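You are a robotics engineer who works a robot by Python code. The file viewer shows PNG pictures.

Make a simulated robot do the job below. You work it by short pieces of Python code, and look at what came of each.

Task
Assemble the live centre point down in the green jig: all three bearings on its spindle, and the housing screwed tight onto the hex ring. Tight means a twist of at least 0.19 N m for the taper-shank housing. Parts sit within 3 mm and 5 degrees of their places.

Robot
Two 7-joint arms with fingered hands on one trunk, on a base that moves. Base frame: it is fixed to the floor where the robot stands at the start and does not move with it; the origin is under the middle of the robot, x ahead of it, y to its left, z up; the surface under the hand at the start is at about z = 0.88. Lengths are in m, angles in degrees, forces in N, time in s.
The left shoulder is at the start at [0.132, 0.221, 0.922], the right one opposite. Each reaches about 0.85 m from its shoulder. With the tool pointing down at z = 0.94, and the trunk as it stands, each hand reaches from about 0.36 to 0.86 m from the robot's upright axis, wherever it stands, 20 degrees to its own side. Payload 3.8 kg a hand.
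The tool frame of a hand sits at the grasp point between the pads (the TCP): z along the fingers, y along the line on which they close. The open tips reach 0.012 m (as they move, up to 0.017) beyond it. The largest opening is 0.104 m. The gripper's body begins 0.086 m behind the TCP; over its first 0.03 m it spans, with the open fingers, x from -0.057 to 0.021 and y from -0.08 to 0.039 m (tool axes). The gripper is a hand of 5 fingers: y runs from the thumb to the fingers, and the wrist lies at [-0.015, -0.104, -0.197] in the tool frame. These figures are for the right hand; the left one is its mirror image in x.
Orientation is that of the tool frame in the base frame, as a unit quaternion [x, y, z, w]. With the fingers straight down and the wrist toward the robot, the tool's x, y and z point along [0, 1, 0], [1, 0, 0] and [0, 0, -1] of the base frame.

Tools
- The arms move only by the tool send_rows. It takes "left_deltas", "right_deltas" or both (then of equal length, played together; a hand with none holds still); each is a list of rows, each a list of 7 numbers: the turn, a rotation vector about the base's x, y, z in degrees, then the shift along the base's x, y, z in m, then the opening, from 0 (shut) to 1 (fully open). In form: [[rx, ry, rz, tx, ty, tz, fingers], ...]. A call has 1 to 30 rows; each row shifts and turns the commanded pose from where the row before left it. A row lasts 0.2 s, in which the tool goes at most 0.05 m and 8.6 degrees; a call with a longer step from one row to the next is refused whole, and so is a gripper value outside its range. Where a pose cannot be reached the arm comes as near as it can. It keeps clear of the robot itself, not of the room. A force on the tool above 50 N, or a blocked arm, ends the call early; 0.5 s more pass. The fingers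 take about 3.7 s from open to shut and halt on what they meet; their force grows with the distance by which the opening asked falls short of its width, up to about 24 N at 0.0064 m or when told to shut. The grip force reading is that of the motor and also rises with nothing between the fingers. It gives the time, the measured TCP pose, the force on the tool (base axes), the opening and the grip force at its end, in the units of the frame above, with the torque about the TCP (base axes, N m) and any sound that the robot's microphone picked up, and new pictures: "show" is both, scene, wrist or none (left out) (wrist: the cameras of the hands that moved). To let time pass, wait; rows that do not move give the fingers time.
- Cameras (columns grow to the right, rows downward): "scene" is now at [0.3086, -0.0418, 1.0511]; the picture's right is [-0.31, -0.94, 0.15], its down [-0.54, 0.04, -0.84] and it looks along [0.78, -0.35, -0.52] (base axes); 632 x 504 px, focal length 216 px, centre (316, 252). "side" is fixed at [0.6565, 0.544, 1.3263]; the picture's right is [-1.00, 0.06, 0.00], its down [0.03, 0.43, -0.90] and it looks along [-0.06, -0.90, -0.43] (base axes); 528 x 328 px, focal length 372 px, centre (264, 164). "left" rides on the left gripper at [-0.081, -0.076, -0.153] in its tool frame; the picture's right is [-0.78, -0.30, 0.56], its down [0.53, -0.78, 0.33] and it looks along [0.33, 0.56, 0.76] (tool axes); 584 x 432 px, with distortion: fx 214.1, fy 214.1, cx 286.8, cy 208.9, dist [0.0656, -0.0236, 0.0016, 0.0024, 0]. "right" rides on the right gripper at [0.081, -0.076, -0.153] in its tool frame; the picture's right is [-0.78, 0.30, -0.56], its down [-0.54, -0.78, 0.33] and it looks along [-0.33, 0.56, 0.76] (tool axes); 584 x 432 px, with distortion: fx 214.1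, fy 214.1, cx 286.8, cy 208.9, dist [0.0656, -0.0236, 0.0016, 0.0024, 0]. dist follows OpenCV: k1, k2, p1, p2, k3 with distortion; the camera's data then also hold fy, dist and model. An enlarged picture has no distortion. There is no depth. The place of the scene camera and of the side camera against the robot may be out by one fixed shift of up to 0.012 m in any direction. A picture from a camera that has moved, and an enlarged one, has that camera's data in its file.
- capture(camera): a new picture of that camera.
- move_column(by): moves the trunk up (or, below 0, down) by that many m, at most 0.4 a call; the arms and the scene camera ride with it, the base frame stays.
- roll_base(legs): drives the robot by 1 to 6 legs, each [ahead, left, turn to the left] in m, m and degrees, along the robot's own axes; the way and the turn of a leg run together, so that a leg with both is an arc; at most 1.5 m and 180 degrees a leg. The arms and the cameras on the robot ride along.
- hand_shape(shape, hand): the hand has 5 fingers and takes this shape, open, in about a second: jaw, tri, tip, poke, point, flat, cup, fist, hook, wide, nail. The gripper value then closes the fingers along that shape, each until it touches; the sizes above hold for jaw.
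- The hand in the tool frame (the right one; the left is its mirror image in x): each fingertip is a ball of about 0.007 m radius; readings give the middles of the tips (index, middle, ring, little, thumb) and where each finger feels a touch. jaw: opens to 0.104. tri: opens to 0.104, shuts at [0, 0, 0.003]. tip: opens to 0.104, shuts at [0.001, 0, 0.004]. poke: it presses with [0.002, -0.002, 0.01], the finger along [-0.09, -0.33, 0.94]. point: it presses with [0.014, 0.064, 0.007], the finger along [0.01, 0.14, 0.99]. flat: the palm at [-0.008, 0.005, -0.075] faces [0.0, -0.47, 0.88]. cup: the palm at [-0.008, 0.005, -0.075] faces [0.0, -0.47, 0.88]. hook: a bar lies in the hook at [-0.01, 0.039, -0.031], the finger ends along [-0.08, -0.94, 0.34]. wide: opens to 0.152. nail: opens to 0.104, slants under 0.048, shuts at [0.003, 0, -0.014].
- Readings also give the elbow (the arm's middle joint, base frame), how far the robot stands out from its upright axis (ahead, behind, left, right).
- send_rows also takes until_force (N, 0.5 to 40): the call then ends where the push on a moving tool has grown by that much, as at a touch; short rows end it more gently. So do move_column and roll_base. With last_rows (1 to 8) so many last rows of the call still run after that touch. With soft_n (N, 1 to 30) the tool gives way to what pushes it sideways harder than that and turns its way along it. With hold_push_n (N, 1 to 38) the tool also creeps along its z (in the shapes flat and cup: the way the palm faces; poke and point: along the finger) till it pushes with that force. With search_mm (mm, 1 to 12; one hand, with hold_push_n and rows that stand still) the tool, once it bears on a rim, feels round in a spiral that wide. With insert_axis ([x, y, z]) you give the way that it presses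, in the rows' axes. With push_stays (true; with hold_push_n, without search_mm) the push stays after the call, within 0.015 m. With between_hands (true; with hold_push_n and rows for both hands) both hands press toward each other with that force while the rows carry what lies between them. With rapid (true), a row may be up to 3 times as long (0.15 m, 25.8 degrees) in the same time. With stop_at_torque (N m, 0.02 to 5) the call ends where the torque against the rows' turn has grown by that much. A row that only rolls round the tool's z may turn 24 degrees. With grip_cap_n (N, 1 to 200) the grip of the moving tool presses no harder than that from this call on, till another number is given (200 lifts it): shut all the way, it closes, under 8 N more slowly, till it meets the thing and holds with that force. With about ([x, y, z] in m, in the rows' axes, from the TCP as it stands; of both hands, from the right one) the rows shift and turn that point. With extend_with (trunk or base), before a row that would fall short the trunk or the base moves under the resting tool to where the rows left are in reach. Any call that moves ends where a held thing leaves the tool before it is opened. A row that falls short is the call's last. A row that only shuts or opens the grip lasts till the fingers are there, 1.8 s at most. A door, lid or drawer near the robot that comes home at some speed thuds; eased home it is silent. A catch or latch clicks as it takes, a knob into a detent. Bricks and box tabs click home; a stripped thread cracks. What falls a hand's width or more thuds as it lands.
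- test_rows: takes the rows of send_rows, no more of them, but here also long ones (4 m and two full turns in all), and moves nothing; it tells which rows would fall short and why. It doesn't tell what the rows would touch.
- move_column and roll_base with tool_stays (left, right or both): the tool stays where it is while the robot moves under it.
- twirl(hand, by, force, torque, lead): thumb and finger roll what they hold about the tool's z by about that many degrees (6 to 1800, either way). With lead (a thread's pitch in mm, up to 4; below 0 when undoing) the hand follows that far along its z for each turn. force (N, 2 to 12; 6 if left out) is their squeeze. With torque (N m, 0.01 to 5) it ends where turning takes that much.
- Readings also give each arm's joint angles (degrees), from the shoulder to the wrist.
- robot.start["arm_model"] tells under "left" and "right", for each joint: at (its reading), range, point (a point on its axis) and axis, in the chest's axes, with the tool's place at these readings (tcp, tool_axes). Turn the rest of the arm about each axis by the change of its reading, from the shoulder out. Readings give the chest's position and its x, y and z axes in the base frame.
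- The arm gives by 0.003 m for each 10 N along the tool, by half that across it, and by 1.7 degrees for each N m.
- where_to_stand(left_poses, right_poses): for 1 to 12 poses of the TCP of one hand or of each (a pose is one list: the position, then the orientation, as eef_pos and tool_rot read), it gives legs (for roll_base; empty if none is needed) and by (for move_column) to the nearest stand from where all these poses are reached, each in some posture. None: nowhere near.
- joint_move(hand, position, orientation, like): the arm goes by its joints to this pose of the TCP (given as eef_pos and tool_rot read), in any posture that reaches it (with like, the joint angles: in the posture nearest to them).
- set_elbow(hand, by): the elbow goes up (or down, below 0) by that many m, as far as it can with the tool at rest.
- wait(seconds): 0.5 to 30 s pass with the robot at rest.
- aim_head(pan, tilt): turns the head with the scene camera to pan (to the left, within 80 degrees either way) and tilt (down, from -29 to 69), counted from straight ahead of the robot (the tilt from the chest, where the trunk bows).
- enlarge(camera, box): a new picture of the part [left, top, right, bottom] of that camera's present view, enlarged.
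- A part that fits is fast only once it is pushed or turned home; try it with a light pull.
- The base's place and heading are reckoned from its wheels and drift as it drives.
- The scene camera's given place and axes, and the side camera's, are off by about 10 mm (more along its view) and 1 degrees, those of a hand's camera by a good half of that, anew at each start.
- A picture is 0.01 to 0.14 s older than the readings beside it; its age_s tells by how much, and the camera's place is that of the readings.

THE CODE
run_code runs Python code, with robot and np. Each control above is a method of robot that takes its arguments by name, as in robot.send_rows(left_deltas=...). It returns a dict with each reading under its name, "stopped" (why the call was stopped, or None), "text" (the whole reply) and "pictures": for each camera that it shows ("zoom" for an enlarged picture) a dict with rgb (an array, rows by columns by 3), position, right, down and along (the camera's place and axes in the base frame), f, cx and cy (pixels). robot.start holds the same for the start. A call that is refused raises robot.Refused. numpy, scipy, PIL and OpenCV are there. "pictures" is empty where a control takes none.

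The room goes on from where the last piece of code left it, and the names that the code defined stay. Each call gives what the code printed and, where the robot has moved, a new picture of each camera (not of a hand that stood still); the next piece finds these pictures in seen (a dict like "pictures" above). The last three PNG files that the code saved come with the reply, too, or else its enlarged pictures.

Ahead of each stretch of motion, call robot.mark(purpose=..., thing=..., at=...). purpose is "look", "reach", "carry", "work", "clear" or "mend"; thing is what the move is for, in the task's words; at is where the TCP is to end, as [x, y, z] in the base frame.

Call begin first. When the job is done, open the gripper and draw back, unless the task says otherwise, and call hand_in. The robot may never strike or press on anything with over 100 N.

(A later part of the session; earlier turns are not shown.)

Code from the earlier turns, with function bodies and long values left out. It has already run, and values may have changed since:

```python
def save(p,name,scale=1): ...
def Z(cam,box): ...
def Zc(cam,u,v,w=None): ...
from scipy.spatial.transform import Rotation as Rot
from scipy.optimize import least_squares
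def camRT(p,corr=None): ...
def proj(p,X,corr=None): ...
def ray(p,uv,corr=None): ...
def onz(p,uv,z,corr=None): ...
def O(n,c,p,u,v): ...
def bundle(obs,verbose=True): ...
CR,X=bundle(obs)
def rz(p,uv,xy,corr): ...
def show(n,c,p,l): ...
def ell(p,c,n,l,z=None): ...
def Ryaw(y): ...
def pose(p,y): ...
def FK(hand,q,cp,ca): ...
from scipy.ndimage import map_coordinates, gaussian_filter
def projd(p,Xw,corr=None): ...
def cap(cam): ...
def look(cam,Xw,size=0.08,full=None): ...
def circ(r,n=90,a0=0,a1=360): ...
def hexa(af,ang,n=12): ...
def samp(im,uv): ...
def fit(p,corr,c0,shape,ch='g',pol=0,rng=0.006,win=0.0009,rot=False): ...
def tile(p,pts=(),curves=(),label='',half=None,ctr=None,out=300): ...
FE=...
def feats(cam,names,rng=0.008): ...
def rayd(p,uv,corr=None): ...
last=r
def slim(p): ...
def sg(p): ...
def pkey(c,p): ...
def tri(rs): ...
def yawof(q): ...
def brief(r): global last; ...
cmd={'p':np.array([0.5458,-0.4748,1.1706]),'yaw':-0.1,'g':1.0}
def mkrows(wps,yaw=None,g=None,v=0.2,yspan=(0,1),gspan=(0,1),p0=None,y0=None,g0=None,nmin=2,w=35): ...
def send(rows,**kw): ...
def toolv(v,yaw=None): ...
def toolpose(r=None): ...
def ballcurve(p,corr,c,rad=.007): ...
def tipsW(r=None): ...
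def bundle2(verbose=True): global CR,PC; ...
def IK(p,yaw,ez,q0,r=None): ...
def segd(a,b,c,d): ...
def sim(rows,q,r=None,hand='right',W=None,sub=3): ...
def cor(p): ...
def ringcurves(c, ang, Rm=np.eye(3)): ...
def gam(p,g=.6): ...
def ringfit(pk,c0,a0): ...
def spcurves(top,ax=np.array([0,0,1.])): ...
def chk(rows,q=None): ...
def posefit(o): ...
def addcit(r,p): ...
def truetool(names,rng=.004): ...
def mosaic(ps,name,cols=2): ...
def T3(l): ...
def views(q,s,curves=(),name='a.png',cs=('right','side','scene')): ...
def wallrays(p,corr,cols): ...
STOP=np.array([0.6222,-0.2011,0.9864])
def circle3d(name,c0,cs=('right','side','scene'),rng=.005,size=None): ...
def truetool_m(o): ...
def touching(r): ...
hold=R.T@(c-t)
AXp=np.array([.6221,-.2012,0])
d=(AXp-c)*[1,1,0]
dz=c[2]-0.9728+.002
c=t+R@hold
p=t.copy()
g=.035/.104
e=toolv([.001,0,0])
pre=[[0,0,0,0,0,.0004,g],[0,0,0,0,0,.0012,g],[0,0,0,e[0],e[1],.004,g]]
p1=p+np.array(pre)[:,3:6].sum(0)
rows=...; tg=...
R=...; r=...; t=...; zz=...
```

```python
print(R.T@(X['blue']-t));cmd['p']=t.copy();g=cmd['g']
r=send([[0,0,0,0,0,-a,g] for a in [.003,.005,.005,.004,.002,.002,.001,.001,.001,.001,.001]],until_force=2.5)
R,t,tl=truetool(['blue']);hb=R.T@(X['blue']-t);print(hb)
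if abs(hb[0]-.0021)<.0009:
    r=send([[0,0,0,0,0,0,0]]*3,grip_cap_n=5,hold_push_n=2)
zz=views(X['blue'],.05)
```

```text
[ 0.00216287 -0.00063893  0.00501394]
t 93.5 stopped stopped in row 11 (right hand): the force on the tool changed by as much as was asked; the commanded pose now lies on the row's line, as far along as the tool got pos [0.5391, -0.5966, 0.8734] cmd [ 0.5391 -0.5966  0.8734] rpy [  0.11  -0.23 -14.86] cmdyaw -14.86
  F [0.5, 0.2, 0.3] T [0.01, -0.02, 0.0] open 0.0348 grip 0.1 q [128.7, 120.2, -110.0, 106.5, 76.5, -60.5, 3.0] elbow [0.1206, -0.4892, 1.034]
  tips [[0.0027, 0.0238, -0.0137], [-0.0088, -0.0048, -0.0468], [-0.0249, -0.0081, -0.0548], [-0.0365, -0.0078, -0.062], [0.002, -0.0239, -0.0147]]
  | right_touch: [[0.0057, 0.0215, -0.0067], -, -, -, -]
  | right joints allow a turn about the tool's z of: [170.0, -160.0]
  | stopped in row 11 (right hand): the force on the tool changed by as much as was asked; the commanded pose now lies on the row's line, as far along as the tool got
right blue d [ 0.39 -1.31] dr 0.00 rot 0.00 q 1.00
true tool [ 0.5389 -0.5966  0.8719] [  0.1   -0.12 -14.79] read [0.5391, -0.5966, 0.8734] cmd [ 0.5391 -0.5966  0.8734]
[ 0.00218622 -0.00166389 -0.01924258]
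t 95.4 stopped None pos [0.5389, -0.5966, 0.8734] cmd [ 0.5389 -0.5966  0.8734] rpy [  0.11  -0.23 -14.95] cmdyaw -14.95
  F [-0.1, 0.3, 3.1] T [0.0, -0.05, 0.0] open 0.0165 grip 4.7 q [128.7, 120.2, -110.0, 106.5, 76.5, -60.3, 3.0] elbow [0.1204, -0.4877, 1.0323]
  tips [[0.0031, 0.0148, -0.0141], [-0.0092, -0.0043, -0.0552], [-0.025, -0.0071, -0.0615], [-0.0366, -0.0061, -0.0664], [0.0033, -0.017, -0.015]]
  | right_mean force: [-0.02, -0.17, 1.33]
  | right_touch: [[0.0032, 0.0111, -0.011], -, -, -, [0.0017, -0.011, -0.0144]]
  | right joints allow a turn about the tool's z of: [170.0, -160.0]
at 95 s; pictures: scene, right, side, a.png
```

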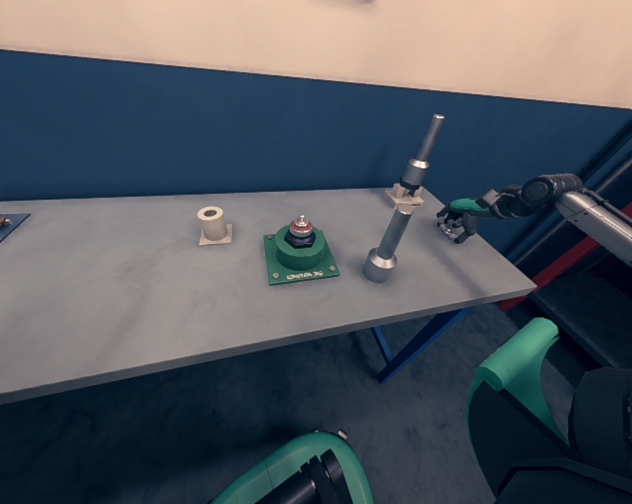

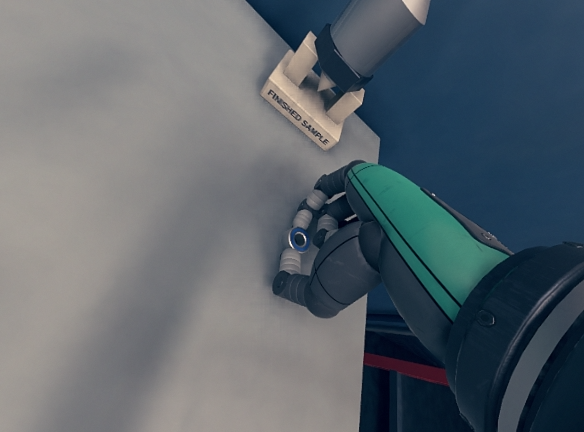

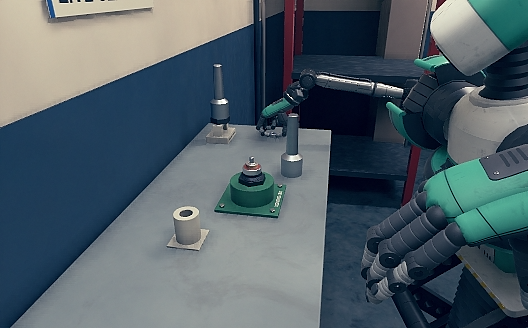

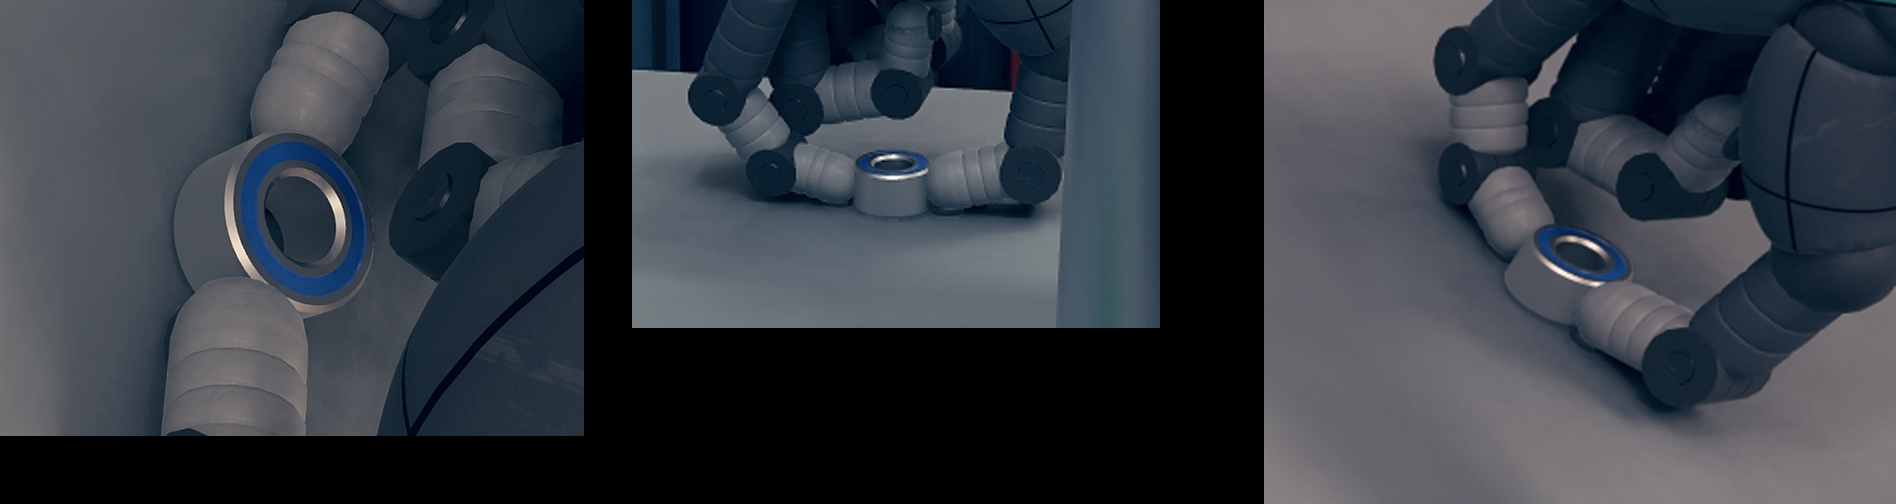

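```python
cmd['p']=np.array([0.5387,-0.5966,0.8718])
hold=np.array([.0022,-.0008,-.0185])
tg=STOP-toolv(hold,20);tg[2]=STOP[2]+.004+.012+hold[2]
robot.mark(purpose='carry',thing='small blue bearing',at=[float(tg[0]),float(tg[1]),0.966])
p=cmd['p'].copy()
r=send([[0,0,0,0,0,d,0] for d in (.004,.008,.008)]+mkrows([[.548,-.582,.935],[.615,-.45,.98],[.63,-.30,1.0],[.625,-.225,.999],tg],yaw=20,p0=p+[0,0,.02],v=.15,yspan=(.1,.9)))
R,t,tl=truetool(['A','B'])
c,Rm=circle3d('blue',t+R@hold,rng=.003)
```

```text
t 100.4 stopped None pos [0.6233, -0.2023, 0.9843] cmd [ 0.6237 -0.2029  0.9839] rpy [-0.06 -0.32 20.04] cmdyaw 20.0
  F [-0.6, 0.5, -0.7] T [0.01, 0.02, -0.02] open 0.0186 grip 3.0 q [126.6, 76.3, -101.3, 130.1, 81.4, -65.7, 37.4] elbow [0.3132, -0.4961, 1.1378]
  tips [[0.0031, 0.0148, -0.0141], [-0.009, -0.0027, -0.0537], [-0.0251, -0.0056, -0.0619], [-0.0353, -0.0065, -0.067], [0.0028, -0.0188, -0.0151]]
  | right_touch: [[0.0021, 0.0098, -0.0137], -, -, -, [0.0014, -0.012, -0.0148]]
  | right joints allow a turn about the tool's z of: [150.0, -200.0]
right A d [-0.06  0.32] dr -0.10 rot 0.00 q 1.00
right B d [0.13 0.98] dr -0.09 rot 0.00 q 1.00
true tool [ 0.6238 -0.2025  0.9836] [-0.06 -0.29 20.01] read [0.6233, -0.2023, 0.9843] cmd [ 0.6237 -0.2029  0.9839]
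blue centre [ 0.6222 -0.2014  1.0028] tilt rx,ry [0. 1.] r 0.0092 inl 0.76
at 100 s; pictures: scene, right, side, a.png
```

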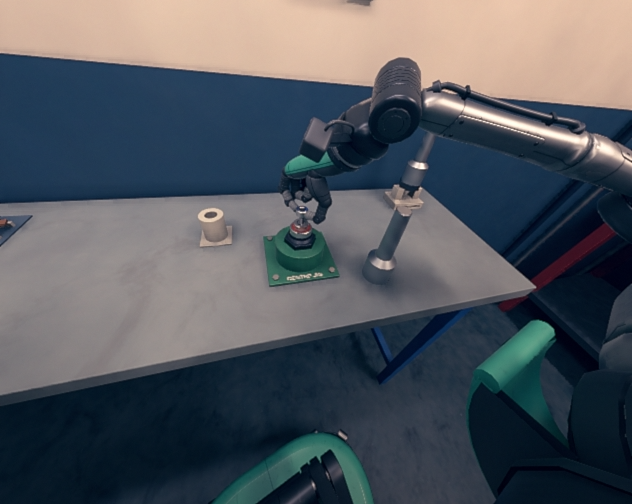

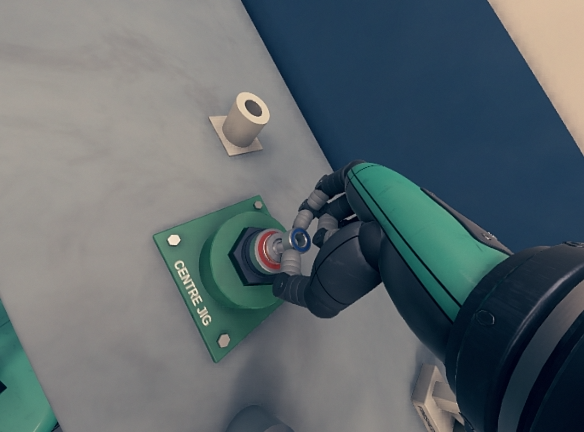

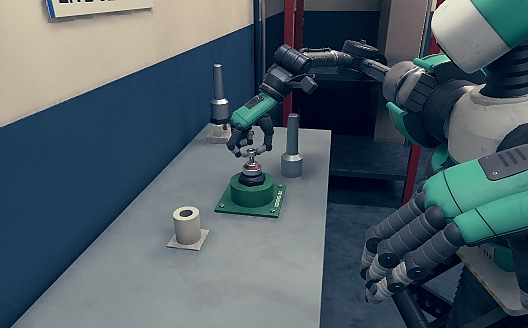

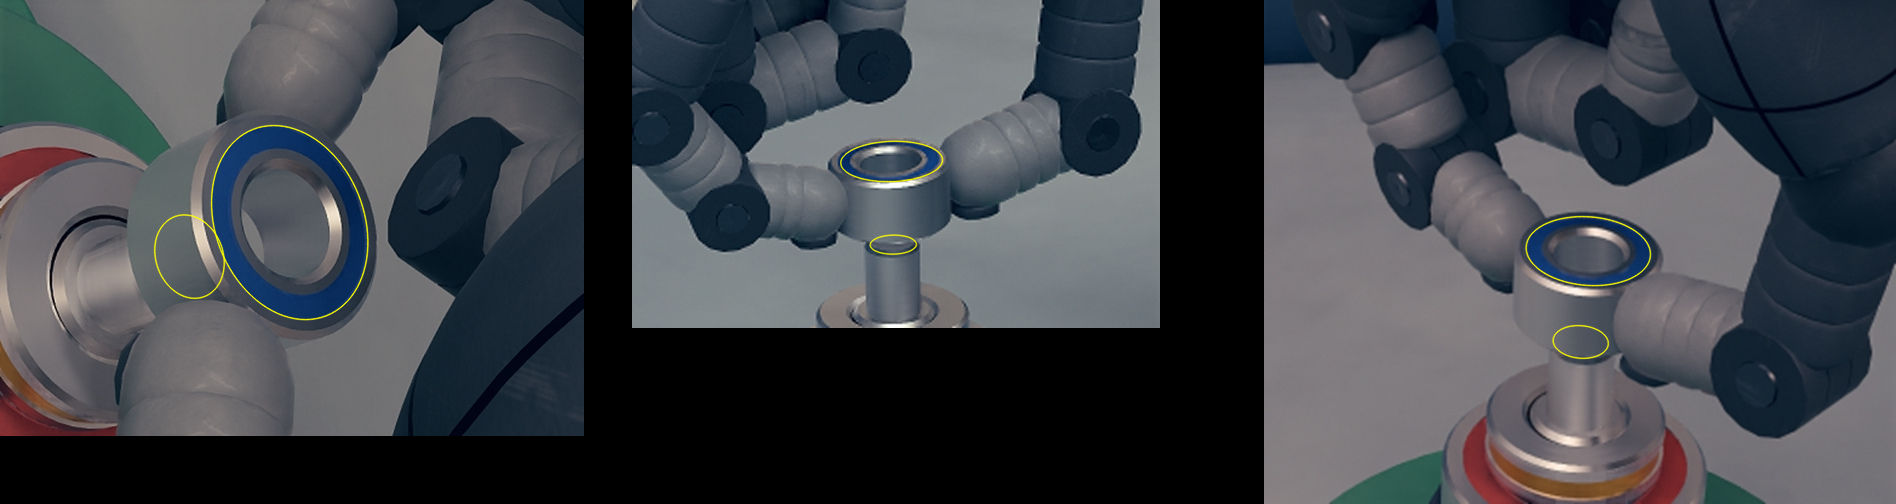

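```python
print(last['head pan, tilt'],last['chest position'],last['trunk travel left (down, up)'])
hold=R.T@(c-t);p=cmd['p'].copy()
r=send(mkrows([p+[.0001,.0001,-(c[2]-.9846+.0025)]],v=.015),until_force=3)
R,t,tl=truetool(['A','B'])
c,Rm=circle3d('blue',t+R@hold,rng=.002)
```

```text
[-28.0, 36.0] [0.1855, 0.0002, 1.1093] [-0.181, 0.275]
t 102.8 stopped stopped in row 9 (right hand): the force on the tool changed by as much as was asked; the commanded pose now lies on the row's line, as far along as the tool got pos [0.6228, -0.2018, 0.9659] cmd [ 0.6228 -0.2018  0.9659] rpy [ 1.000e-02 -4.100e-01  1.995e+01] cmdyaw 19.95
  F [-0.5, 0.6, 0.9] T [-0.01, 0.01, -0.02] open 0.0189 grip 2.4 q [124.3, 76.9, -102.3, 131.1, 78.4, -63.7, 38.4] elbow [0.3128, -0.4958, 1.134]
  tips [[0.0031, 0.0148, -0.0141], [-0.009, -0.0027, -0.0537], [-0.0251, -0.0056, -0.0619], [-0.0353, -0.0065, -0.067], [0.0028, -0.0188, -0.0151]]
  | right_touch: [[0.0023, 0.0098, -0.0125], -, -, -, [0.0019, -0.0116, -0.0148]]
  | right joints allow a turn about the tool's z of: [150.0, -200.0]
  | stopped in row 9 (right hand): the force on the tool changed by as much as was asked; the commanded pose now lies on the row's line, as far along as the tool got
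right A d [2.17 0.88] dr -0.06 rot 0.00 q 1.00
right B d [2.27 0.66] dr -0.05 rot 0.00 q 1.00
true tool [ 0.6233 -0.2018  0.9655] [ 0.   -0.27 19.95] read [0.6228, -0.2018, 0.9659] cmd [ 0.6228 -0.2018  0.9659]
blue centre [ 0.6217 -0.201   0.9851] tilt rx,ry [-0.1  0.4] r 0.0092 inl 0.79
at 103 s; pictures: scene, right, side, a.png
```

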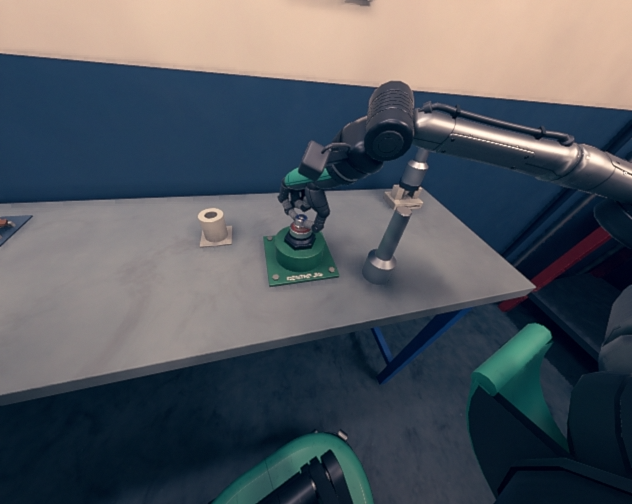

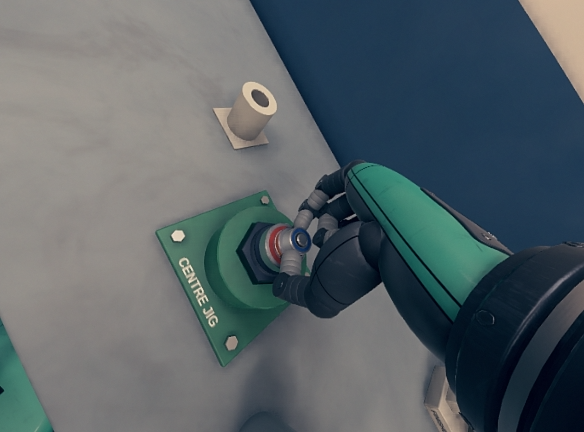

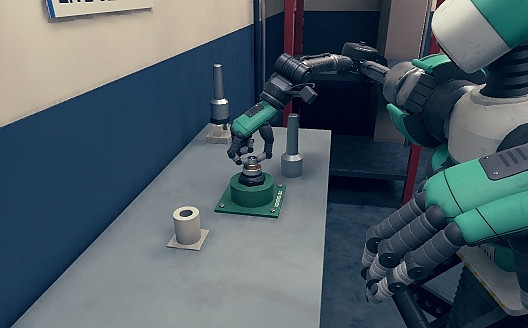

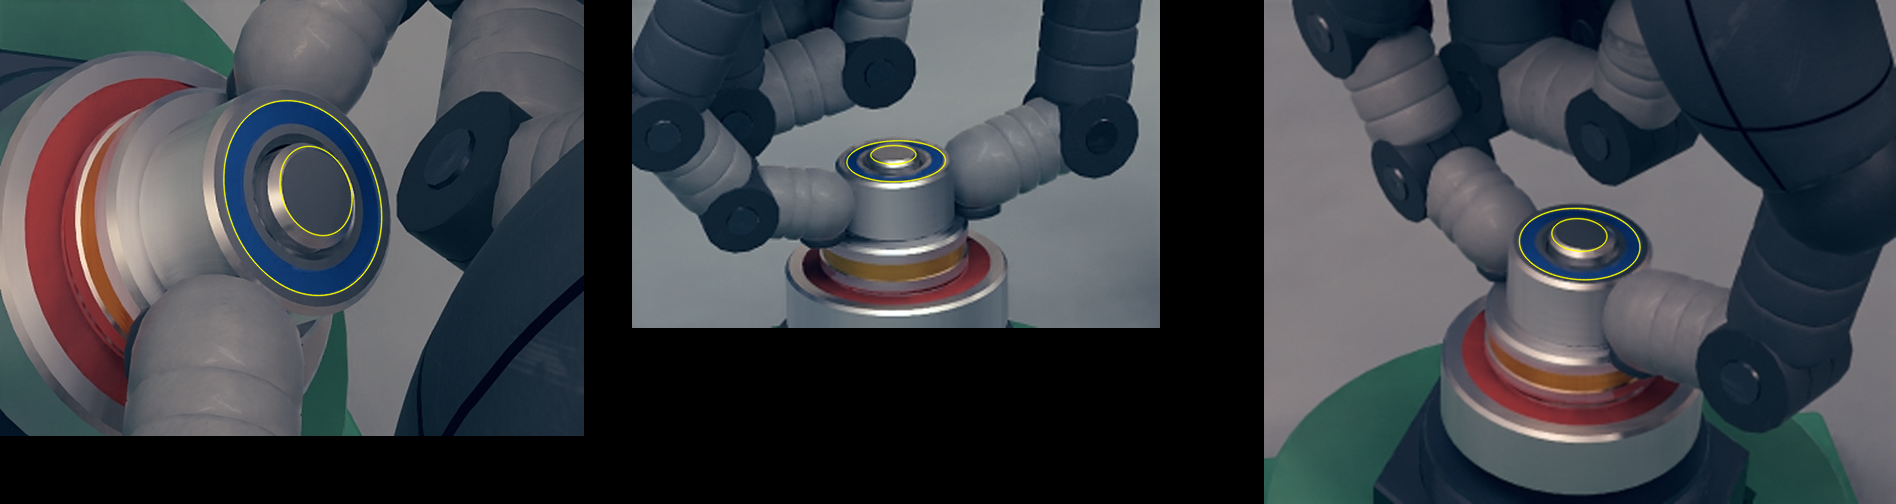

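```python
cmd['p']=t.copy();p=t.copy();g=.035/.104
pre=[[0,0,0,0,0,.0004,g],[0,0,0,0,0,.0012,g],[0,0,0,0,0,.004,g]]
p1=p+np.array(pre)[:,3:6].sum(0)
robot.mark(purpose='clear',thing='small blue bearing',at=[0.605,-0.22,1.07])
r=send(pre+mkrows([p1+[0,0,.04],[.605,-.22,1.07]],p0=p1,g0=g,g=.5,yaw=28,v=.12,yspan=(.3,1),gspan=(.3,1)))
robot.mark(purpose='reach',thing='taper-shank housing',at=[0.514,-0.3267,1.012])
r=robot.hand_shape(shape='tri',hand='right');cmd['g']=1.0;brief(r)
c,Rm=circle3d('blue',np.array([.622,-.2011,.9847]),rng=.002)
oo,_=feats('scene',['A','B'],.003)
rows=mkrows([[.53,-.308,1.078],[.514,-.3267,1.06],[.514,-.3267,1.012]],yaw=55,g=.045/.104,v=.1)
r2=mkrows([[.514,-.3267,1.05],[.55,-.285,1.12],[.622,-.2011,1.135],[.622,-.2011,1.075]],p0=[.514,-.3267,1.012],y0=55,yaw=115,v=.2)
r3=[[0,0,-20,0,0,0,0]]*11
chk(rows+r2+r3)
print(robot.test_rows(right_deltas=[[0,0,27,*(np.array([.514,-.3267,1.07])-cmd['p']),1],[0,0,0,0,0,-.058,1],[0,0,20,.03,.04,.11,1],[0,0,40,.078,.0856,.013,1],[0,0,0,0,0,-.06,1]]+r3)['text'])
```

```text
t 105.8 stopped None pos [0.6053, -0.221, 1.07] cmd [ 0.605 -0.22   1.07 ] rpy [ 0.24 -0.39 27.84] cmdyaw 28.0
  F [-0.3, -0.4, -0.1] T [0.02, 0.0, -0.01] open 0.0524 grip 0.0 q [131.1, 77.9, -90.4, 124.3, 98.6, -74.8, 21.8] elbow [0.3025, -0.4997, 1.1467]
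  tips [[-0.0002, 0.0332, -0.0114], [-0.0088, -0.0044, -0.0471], [-0.0258, -0.0077, -0.0542], [-0.0357, -0.0091, -0.0626], [-0.0005, -0.0338, -0.0117]]
  | right joints allow a turn about the tool's z of: [160.0, -170.0]
t 106.7 stopped None pos [0.6053, -0.2189, 1.0701] cmd [ 0.605 -0.22   1.07 ] rpy [ 0.24 -0.39 27.84] cmdyaw 28.0
  F [0.3, -0.4, 0.2] T [0.01, 0.03, -0.04] open 0.0996 grip 0.0 q [131.0, 77.8, -90.4, 124.3, 98.6, -74.8, 21.8] elbow [0.3032, -0.501, 1.1478]
  tips [[0.0093, 0.0582, 0.0026], [-0.0091, 0.0546, 0.0045], [-0.0258, -0.0077, -0.0542], [-0.0357, -0.0091, -0.0626], [0.0011, -0.06, 0.0026]]
blue centre [ 0.6223 -0.2003  0.9855] tilt rx,ry [ 0.2 -0. ] r 0.0092 inl 0.7
scene A d [ 0.09 -0.01] dr 0.01 rot 0.00 q 0.67
scene B d [ 0.   -0.04] dr -0.01 rot 0.00 q 0.67
[ 0.602 -0.222  1.072] [131.  79. -90. 124.  99. -75.  21.] [ 0.299 -0.501  1.145] fore 0.206 elb 0.235
[ 0.594 -0.231  1.074] [131.  81. -90. 125. 101. -76.  18.] [ 0.29  -0.504  1.141] fore 0.209 elb 0.241
[ 0.583 -0.245  1.076] [132.  84. -89. 125. 104. -77.  13.] [ 0.275 -0.508  1.133] fore 0.215 elb 0.252
[ 0.57  -0.26   1.078] [132.  88. -88. 126. 107. -78.   7.] [ 0.259 -0.511  1.124] fore 0.222 elb 0.263
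[ 0.557 -0.274  1.079] [133.  91. -88. 126. 110. -80.   2.] [ 0.245 -0.513  1.116] fore 0.228 elb 0.273
[ 0.546 -0.288  1.079] [133.  94. -87. 125. 112. -82.  -3.] [ 0.232 -0.514  1.108] fore 0.234 elb 0.283
[ 0.534 -0.301  1.08 ] [134.  96. -87. 125. 115. -83.  -8.] [ 0.22  -0.514  1.101] fore 0.241 elb 0.291
[ 0.523 -0.315  1.077] [134.  99. -87. 124. 117. -85. -13.] [ 0.207 -0.514  1.093] fore 0.246 elb 0.3
[ 0.513 -0.326  1.063] [133. 103. -88. 125. 118. -86. -19.] [ 0.193 -0.512  1.084] fore 0.242 elb 0.307
[ 0.513 -0.326  1.047] [132. 104. -90. 126. 118. -84. -23.] [ 0.188 -0.511  1.08 ] fore 0.229 elb 0.306
[ 0.513 -0.326  1.029] [131. 105. -92. 126. 118. -83. -26.] [ 0.183 -0.51   1.077] fore 0.215 elb 0.305
[ 0.513 -0.326  1.018] [131. 106. -94. 127. 118. -82. -29.] [ 0.179 -0.51   1.075] fore 0.205 elb 0.305
[ 0.513 -0.326  1.014] [130. 106. -94. 127. 118. -81. -30.] [ 0.178 -0.509  1.074] fore 0.201 elb 0.305
[ 0.513 -0.326  1.02 ] [131. 105. -94. 126. 119. -82. -30.] [ 0.182 -0.51   1.076] fore 0.207 elb 0.304
[ 0.513 -0.326  1.038] [132. 103. -92. 123. 122. -86. -32.] [ 0.194 -0.512  1.083] fore 0.222 elb 0.301
[ 0.515 -0.324  1.067] [134.  98. -91. 118. 126. -90. -36.] [ 0.216 -0.514  1.096] fore 0.241 elb 0.295
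[ 0.527 -0.31   1.097] [135.  90. -90. 112. 130. -93. -38.] [ 0.248 -0.513  1.118] fore 0.252 elb 0.283
[ 0.544 -0.29   1.118] [135.  82. -90. 107. 134. -94. -41.] [ 0.281 -0.506  1.141] fore 0.254 elb 0.27
[ 0.564 -0.268  1.126] [134.  75. -90. 102. 136. -94. -45.] [ 0.312 -0.495  1.158] fore 0.247 elb 0.256
[ 0.59  -0.236  1.132] [132.  66. -90.  95. 138. -94. -50.] [ 0.349 -0.476  1.176] fore 0.237 elb 0.239
[ 0.614 -0.209  1.136] [130.  58. -90.  88. 139. -95. -55.] [ 0.382 -0.452  1.189] fore 0.227 elb 0.224
[ 0.621 -0.2    1.136] [129.  54. -90.  84. 140. -98. -61.] [ 0.398 -0.439  1.193] fore 0.221 elb 0.215
[ 0.621 -0.2    1.11 ] [126.  54. -90.  85. 140. -99. -67.] [ 0.402 -0.439  1.184] fore 0.206 elb 0.203
[ 0.621 -0.2    1.085] [124.  54. -91.  86. 140. -98. -71.] [ 0.404 -0.44   1.176] fore 0.193 elb 0.191
[ 0.621 -0.2    1.077] [123.  54. -91.  87. 139. -98. -73.] [ 0.405 -0.441  1.173] fore 0.189 elb 0.187
[ 0.621 -0.2    1.077] [126.  61. -93.  95. 135. -87. -55.] [ 0.376 -0.462  1.169] fore 0.197 elb 0.201
[ 0.621 -0.2    1.077] [129.  67. -95. 104. 128. -77. -35.] [ 0.349 -0.478  1.166] fore 0.201 elb 0.213
[ 0.621 -0.2    1.077] [134.  71. -97. 112. 117. -71. -12.] [ 0.328 -0.488  1.164] fore 0.204 elb 0.223
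[ 0.621 -0.2    1.077] [138.  73. -99. 119. 104. -70.  14.] [ 0.319 -0.491  1.167] fore 0.207 elb 0.229
[ 0.621 -0.2    1.077] [ 141.   71. -101.  124.   92.  -76.   40.] [ 0.323 -0.487  1.178] fore 0.211 elb 0.23
[ 0.621 -0.2    1.077] [ 143.   65. -103.  126.   85.  -85.   65.] [ 0.338 -0.474  1.197] fore 0.217 elb 0.23
[ 0.621 -0.2    1.077] [ 145.   58. -104.  124.   84.  -95.   86.] [ 0.359 -0.453  1.22 ] fore 0.224 elb 0.23
[ 0.621 -0.2    1.077] [ 145.   50. -106.  119.   87. -105.  106.] [ 0.381 -0.426  1.241] fore 0.231 elb 0.233
[ 0.621 -0.2    1.077] [ 144.   43. -107.  113.   92. -113.  124.] [ 0.402 -0.398  1.254] fore 0.236 elb 0.235
[ 0.621 -0.2    1.077] [ 151.   33. -120.  104.  106. -113.  139.] [ 0.4  -0.36  1.29] fore 0.264 elb 0.263
[ 0.621 -0.2    1.077] [ 155.   25. -130.   95.  119. -113.  151.] [ 0.401 -0.324  1.312] fore 0.284 elb 0.283
every row is in reach
right fingertips at the last pose, as now bent (base frame): [[0.615, -0.261, 1.073], [0.599, -0.253, 1.072], [0.599, -0.188, 1.131], [0.589, -0.184, 1.138], [0.638, -0.144, 1.073]]
at 107 s; pictures: scene, right, side, a.png
```

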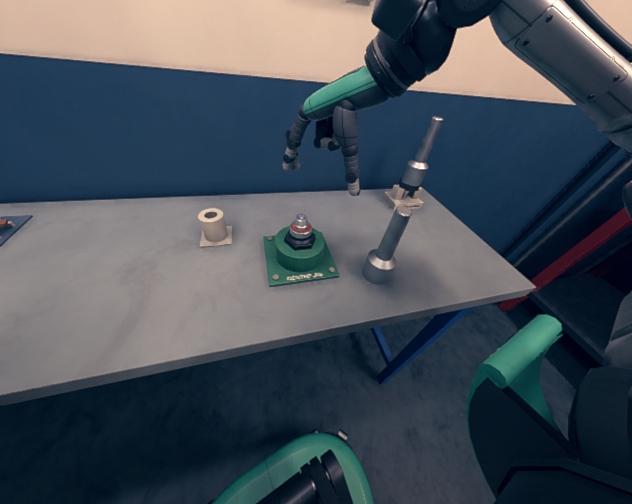

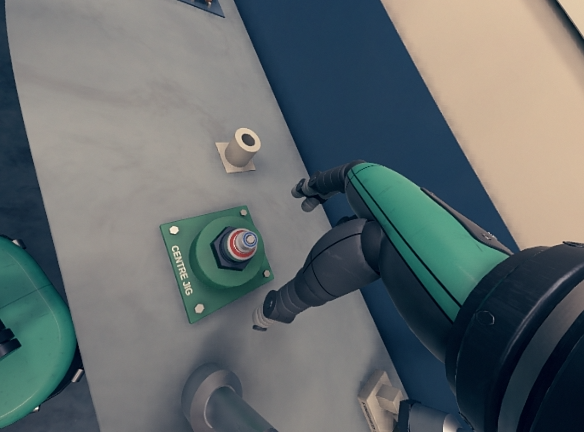

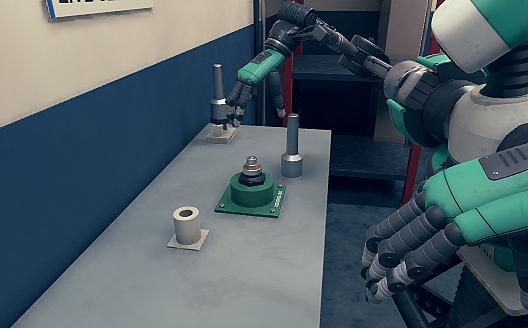

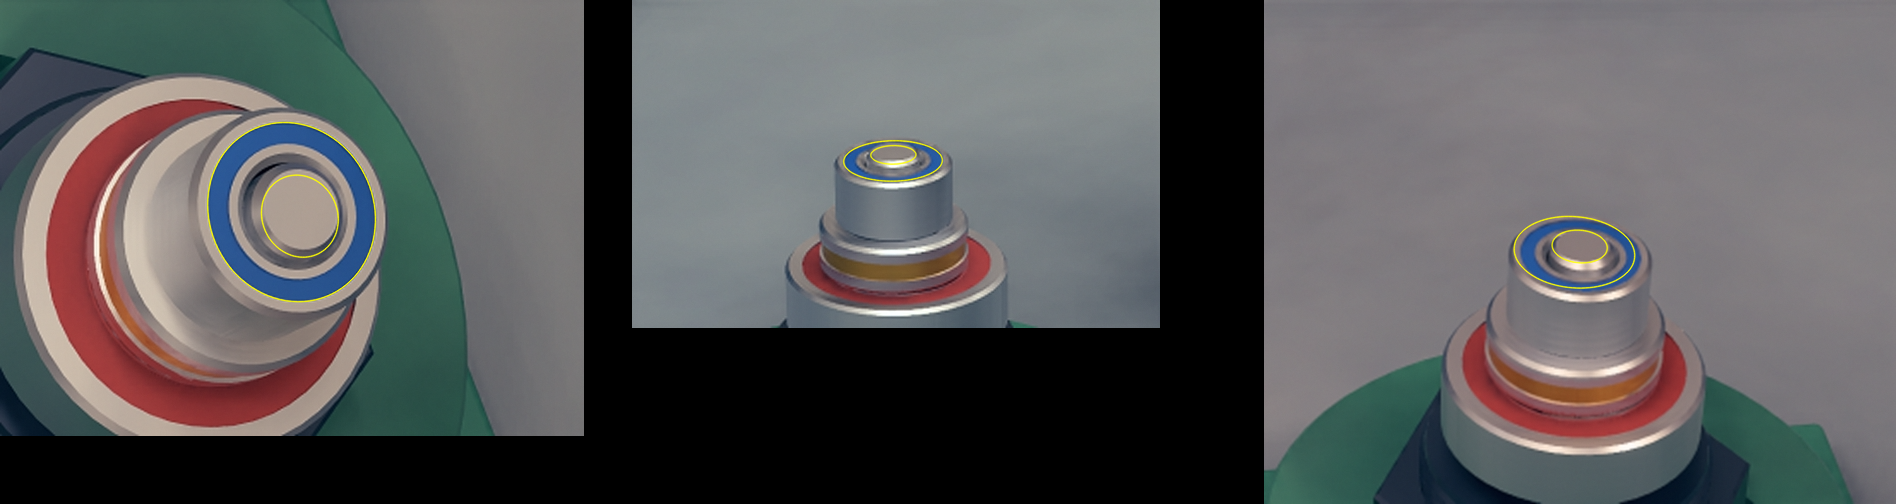

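```python
R,t,tl=truetool(['A','B']);cmd['p']=t.copy()
tg=X['hous']-toolv([0,.0006,0],50);tg[2]=1.010
r=send(mkrows([[.53,-.308,1.078],tg+[0,0,.05],tg],yaw=50,g=.040/.104,v=.1,yspan=(0,.75)))
R,t,tl=truetool(['hous','A','B']);print(R.T@(X['hous']-t))
zz=views(X['hous']-[0,0,.015],.09)
```

```text
right A d [0.67 0.97] dr -0.07 rot 0.00 q 1.00
right B d [0.68 0.94] dr -0.06 rot 0.00 q 1.00
true tool [ 0.6046 -0.2199  1.0707] [ 0.16 -0.42 27.92] read [0.6053, -0.2189, 1.0701] cmd [ 0.605 -0.22   1.07 ]
t 109.8 stopped None pos [0.5138, -0.3287, 1.0089] cmd [ 0.5136 -0.3271  1.01  ] rpy [ 0.05 -0.47 49.65] cmdyaw 50.0
  F [0.7, 0.0, -0.5] T [0.01, 0.0, -0.02] open 0.0403 grip 0.0 q [128.9, 107.8, -92.3, 128.8, 115.2, -80.0, -24.6] elbow [0.1723, -0.5077, 1.0707]
  tips [[0.0093, 0.0251, 0.0045], [-0.0097, 0.0262, 0.0028], [-0.0253, -0.0072, -0.0554], [-0.0357, -0.0079, -0.0636], [0.0001, -0.0275, 0.0029]]
  | right joints allow a turn about the tool's z of: [40.0, -140.0]
right hous d [-3.77  0.97] dr 0.04 rot 0.00 q 0.23
right A d [-1.48 -0.87] dr -0.07 rot 0.00 q 0.75
right B d [-1.17 -0.49] dr -0.08 rot 0.00 q 0.83
true tool [ 0.5136 -0.3296  1.0124] [ 0.37 -0.1  49.82] read [0.5138, -0.3287, 1.0089] cmd [ 0.5136 -0.3271  1.01  ]
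[ 0.00179518  0.00257704 -0.02692226]
at 110 s; pictures: scene, right, side, a.png
```

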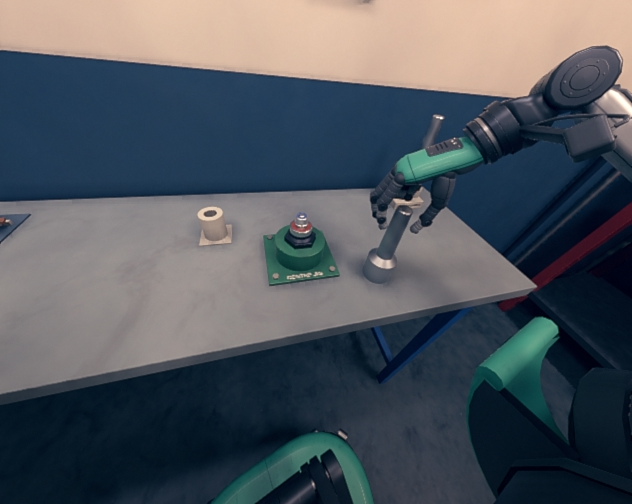

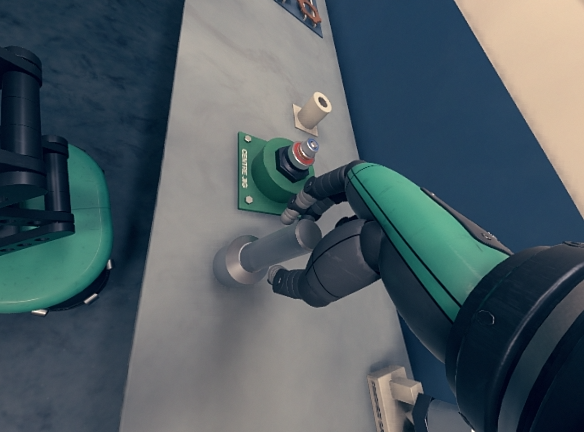

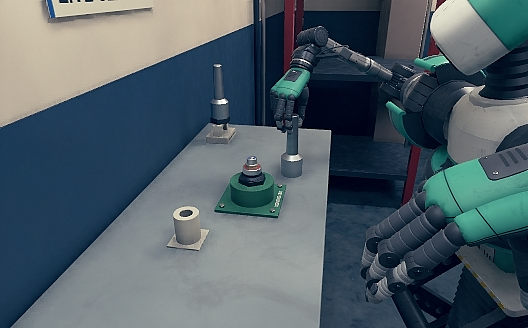

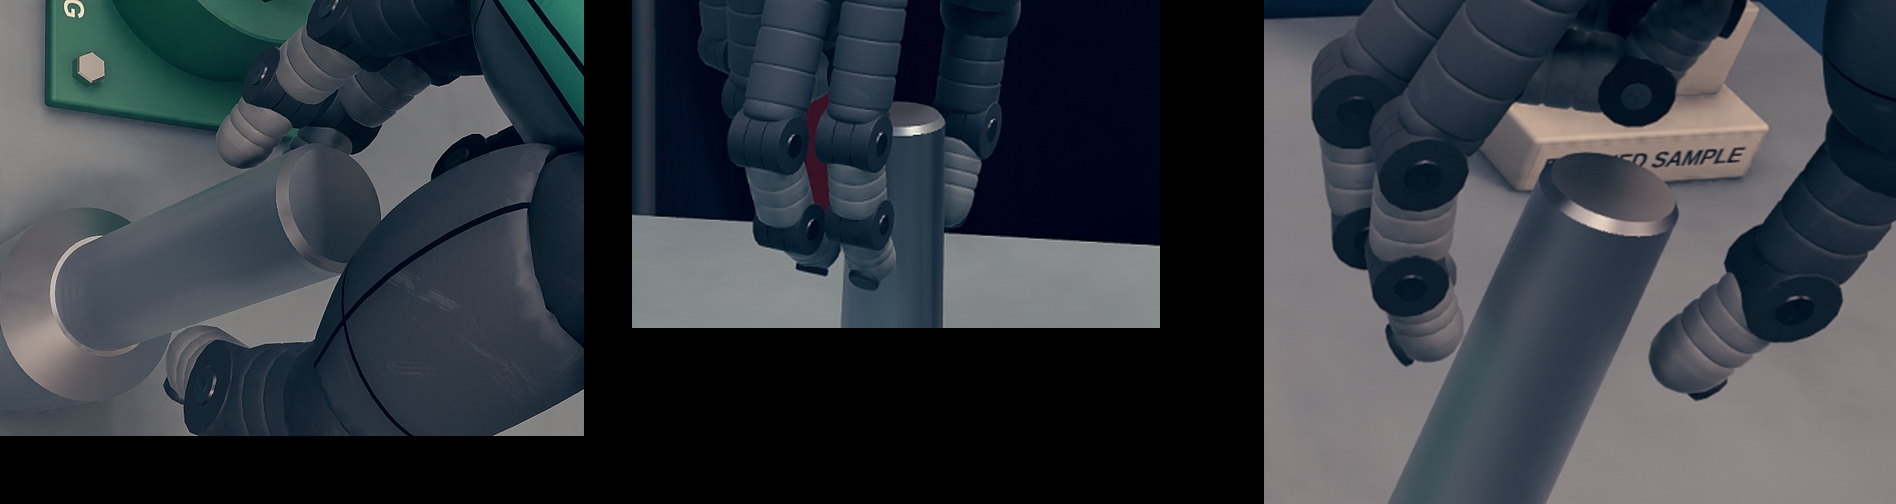

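```python
oo,_=feats('right',['A','B'],.004)
R,t=truetool_m(oo+[('hous','right',zz['right'],np.array([335,205.]))]);h=R.T@(X['hous']-[0,0,.033]-t);print(h)
cmd['p']=t.copy()
d=toolv([h[0],h[1]-0.0003,0]);d=d if np.linalg.norm(d)>.0008 else d*0
r=send([[0,0,0,d[0],d[1],0,0]]+[[0,0,0,0,0,0,0]]*(3 if not d.any() else 8),grip_cap_n=200)
zz=views(X['hous']-[0,0,.025],.09)
```

```text
right A d [-1.48 -0.88] dr -0.07 rot 0.00 q 0.75
right B d [-1.17 -0.49] dr -0.08 rot 0.00 q 0.83
true tool [ 0.5138 -0.3282  1.0099] read [0.5138, -0.3287, 1.0089]
[0.00081017 0.00130422 0.0036157 ]
t 111.8 stopped None pos [0.5132, -0.3272, 1.0085] cmd [ 0.5138 -0.3269  1.0099] rpy [ 0.05 -0.47 49.65] cmdyaw 50.0
  F [-1.7, -0.8, 0.2] T [0.01, 0.0, 0.03] open 0.0173 grip 24.5 q [128.9, 107.8, -92.3, 129.0, 115.1, -79.8, -24.5] elbow [0.1715, -0.5083, 1.0704]
  tips [[0.0094, 0.0161, 0.0041], [-0.0084, 0.0157, 0.0038], [-0.024, -0.007, -0.064], [-0.0364, -0.0063, -0.0697], [0.0005, -0.0181, 0.0034]]
  | right_mean force: [-0.16, -0.25, 0.02]
  | right_touch: [[0.0069, 0.0117, 0.004], [-0.0062, 0.0125, 0.0042], -, -, [0.0006, -0.013, 0.0029]]
  | right joints allow a turn about the tool's z of: [40.0, -160.0]
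at 112 s; pictures: scene, right, side, a.png
```

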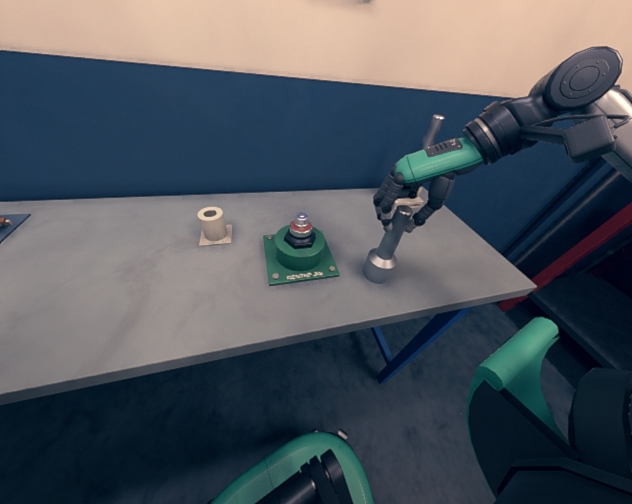

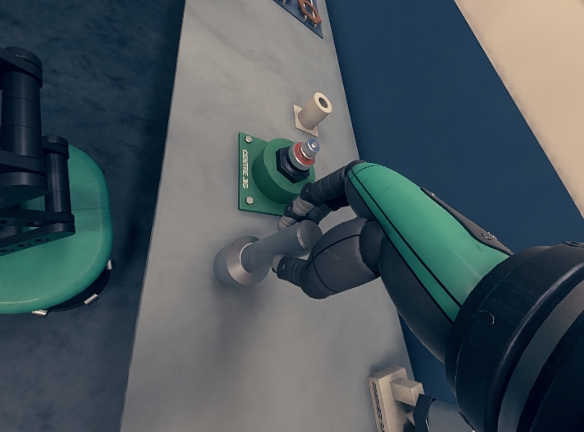

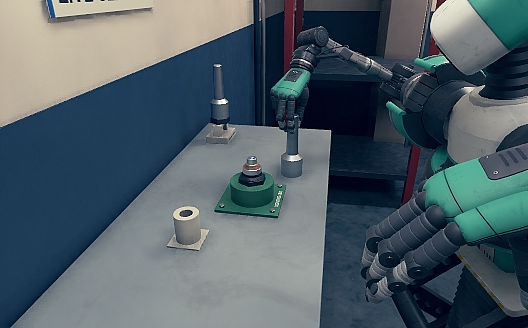

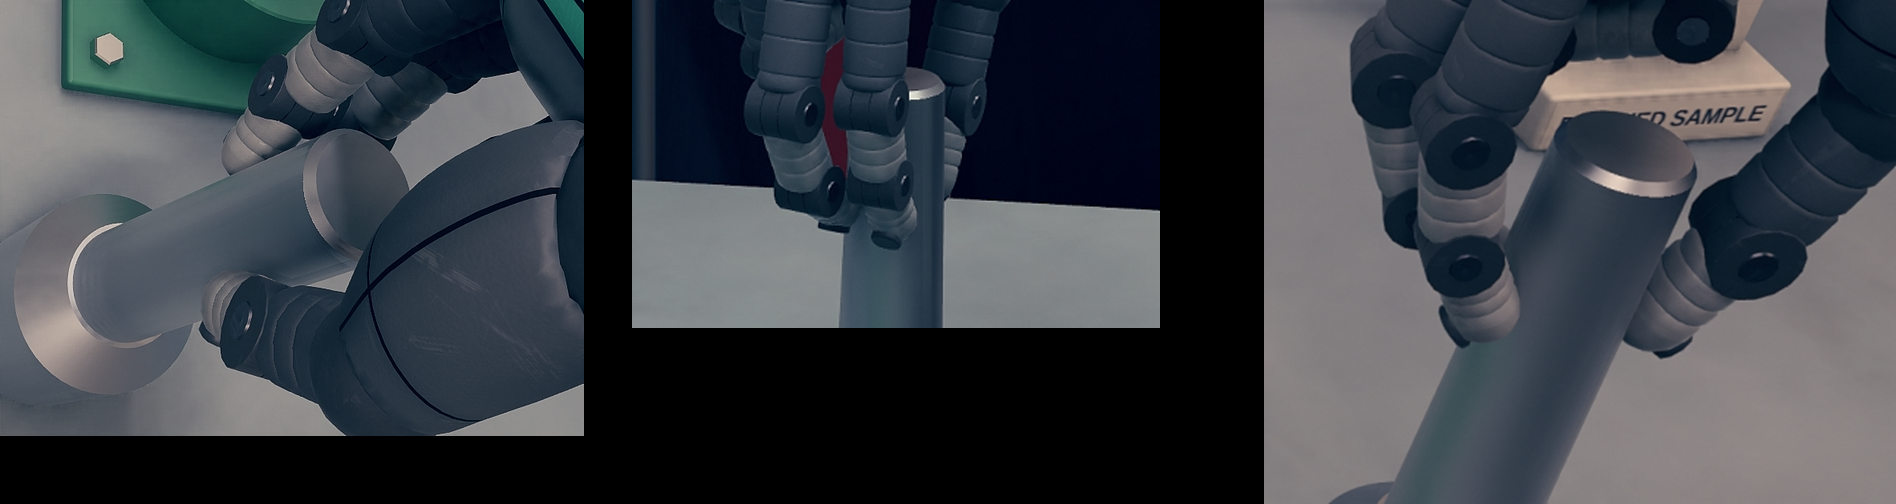

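```python
HP=dict(rb=.028,hb=.0475,r0=.0156,h0=.058,r1=.01295,h1=.1584)
def hmodel(p,x):
    # x: bottom centre, tilt rx, ry -> points and outward offsets
    Rm=Rot.from_rotvec([x[3],x[4],0]).as_matrix();_,tc=camRT(p,cor(p));cl=Rm.T@(tc-x[:3]);D=np.hypot(cl[0],cl[1]);a0=np.arctan2(cl[1],cl[0]);P=[];T=[]
    for (ra,ha,rb,hb,n) in ((HP['rb'],.004,HP['rb'],HP['hb']-.003,14),(HP['r0'],HP['h0'],HP['r1'],HP['h1'],30)):
        k=(rb-ra)/(hb-ha)
        for h in np.linspace(ha,hb,n+2)[1:-1]:
            rr_=ra+k*(h-ha);da=np.arccos((rr_+k*(cl[2]-h))/D)
            for s in(-1,1):
                a=a0+s*da;P.append([rr_*np.cos(a),rr_*np.sin(a),h]);T.append([k*np.cos(a),k*np.sin(a),1])
    for rr_,h in ((HP['rb'],.0008),(HP['rb'],HP['hb']),(HP['r1'],HP['h1'])):
        for a in a0+np.linspace(-1.2,1.2,20 if rr_>.02 else 8): P.append([rr_*np.cos(a),rr_*np.sin(a),h]);T.append([-np.sin(a),np.cos(a),0])
    P=np.array(P)@Rm.T+x[:3];T=np.array(T)@Rm.T;U=proj(p,P,cor(p));V=proj(p,P+T*1e-4,cor(p))-U;V/=np.linalg.norm(V,axis=1)[:,None]
    return U,np.c_[-V[:,1],V[:,0]]
def hfit(x0,name='a.png',coarse=True):
    x=np.array(x0,float);zs=[look(c,x[:3]+[0,0,h],s) for c in('side','scene') for h,s in((.03,.10),(.115,.11))]
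    ims=[gaussian_filter(np.log(z['rgb'].astype(float)+10),(1,1,0)) for z in zs]
    def grad(im,U,N): return np.sqrt(sum((samp(im[...,k],U+N)-samp(im[...,k],U-N))**2 for k in range(3)))
    for win,fs in ([(26,5),(14,3)] if coarse else [])+[(7,1.5),(4,.7),(3,.5)]:
        E=[]
        for z,im in zip(zs,ims):
            U,N=hmodel(z,x);s=np.arange(-win,win+.01,.25);Q=(U[:,None]+s[None,:,None]*N[:,None]).reshape(-1,2)
            v=grad(im,Q,np.repeat(N,len(s),0)).reshape(len(U),-1);k=v.argmax(1);H,W=im.shape[:2]
            ok=(v.max(1)>.03)&(k>0)&(k<len(s)-1)&(U[:,0]>3)&(U[:,0]<W-3)&(U[:,1]>3)&(U[:,1]<H-3);E.append((U+s[k,None]*N,ok))
        def res(x):
            o=[]
            for z,(e,ok) in zip(zs,E):
                U,N=hmodel(z,x);o.append(((e-U)*N).sum(1)[ok])
            return np.concatenate(o)
        so=least_squares(res,x,x_scale=[1e-3]*3+[.01]*2,loss='cauchy',f_scale=fs,diff_step=None,max_nfev=20);x=so.x
    Rm=Rot.from_rotvec([x[3],x[4],0]).as_matrix()
    print('housing bottom',x[:3].round(4),'tilt',np.degrees(x[3:]).round(2),'top',(x[:3]+Rm@[0,0,.16]).round(4),'inl',np.mean(np.abs(so.fun)<1).round(2),len(so.fun))
    mosaic([tile(z,pts=list(hmodel(z,x)[0])) for z in (zs[1],zs[3],zs[0],zs[2])],name,2);return x
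def fixscene():
    o,_=feats('scene',['A','B','C'],.002);return o
_=fixscene()
hx0=hfit([.514,-.3267,.8795,0,0],'b.png',False)
robot.mark(purpose='carry',thing='taper-shank housing',at=[0.6221,-0.2011,1.078])
r=send([[0,0,0,0,0,d,0] for d in (.002,.004,.005,.004,.002)])
hx=hfit([.514,-.3267,.8795+.013,0,0])
```

```text
scene A d [ 0.1  -0.01] dr 0.01 rot 0.00 q 0.69
scene B d [-0.01 -0.05] dr -0.01 rot 0.00 q 0.67
scene C d [-0.67  0.24] dr 0.51 rot 0.00 q 0.81
housing bottom [ 0.5138 -0.3265  0.8794] tilt [0.42 0.23] top [ 0.5145 -0.3276  1.0394] inl 0.8 302
t 114.0 stopped None pos [0.5145, -0.3259, 1.0285] cmd [ 0.5138 -0.3269  1.0269] rpy [ 0.09 -0.58 49.65] cmdyaw 50.0
  F [1.4, 0.6, -11.6] T [0.01, -0.01, 0.02] open 0.0172 grip 23.9 q [133.3, 106.2, -93.4, 127.8, 115.9, -82.5, -22.5] elbow [0.1797, -0.5109, 1.0699]
  tips [[0.0094, 0.0161, 0.0041], [-0.0084, 0.0157, 0.0038], [-0.0246, -0.0039, -0.0657], [-0.0373, -0.006, -0.0696], [0.0005, -0.0181, 0.0034]]
  | right_touch: [[0.0069, 0.0122, 0.0037], [-0.0071, 0.0123, 0.0049], -, -, [0.0006, -0.0131, 0.0033]]
  | right joints allow a turn about the tool's z of: [50.0, -90.0]
housing bottom [ 0.5133 -0.326   0.8972] tilt [0.25 0.82] top [ 0.5156 -0.3267  1.0572] inl 0.84 304
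at 114 s; pictures: scene, right, side, b.png, a.png
```

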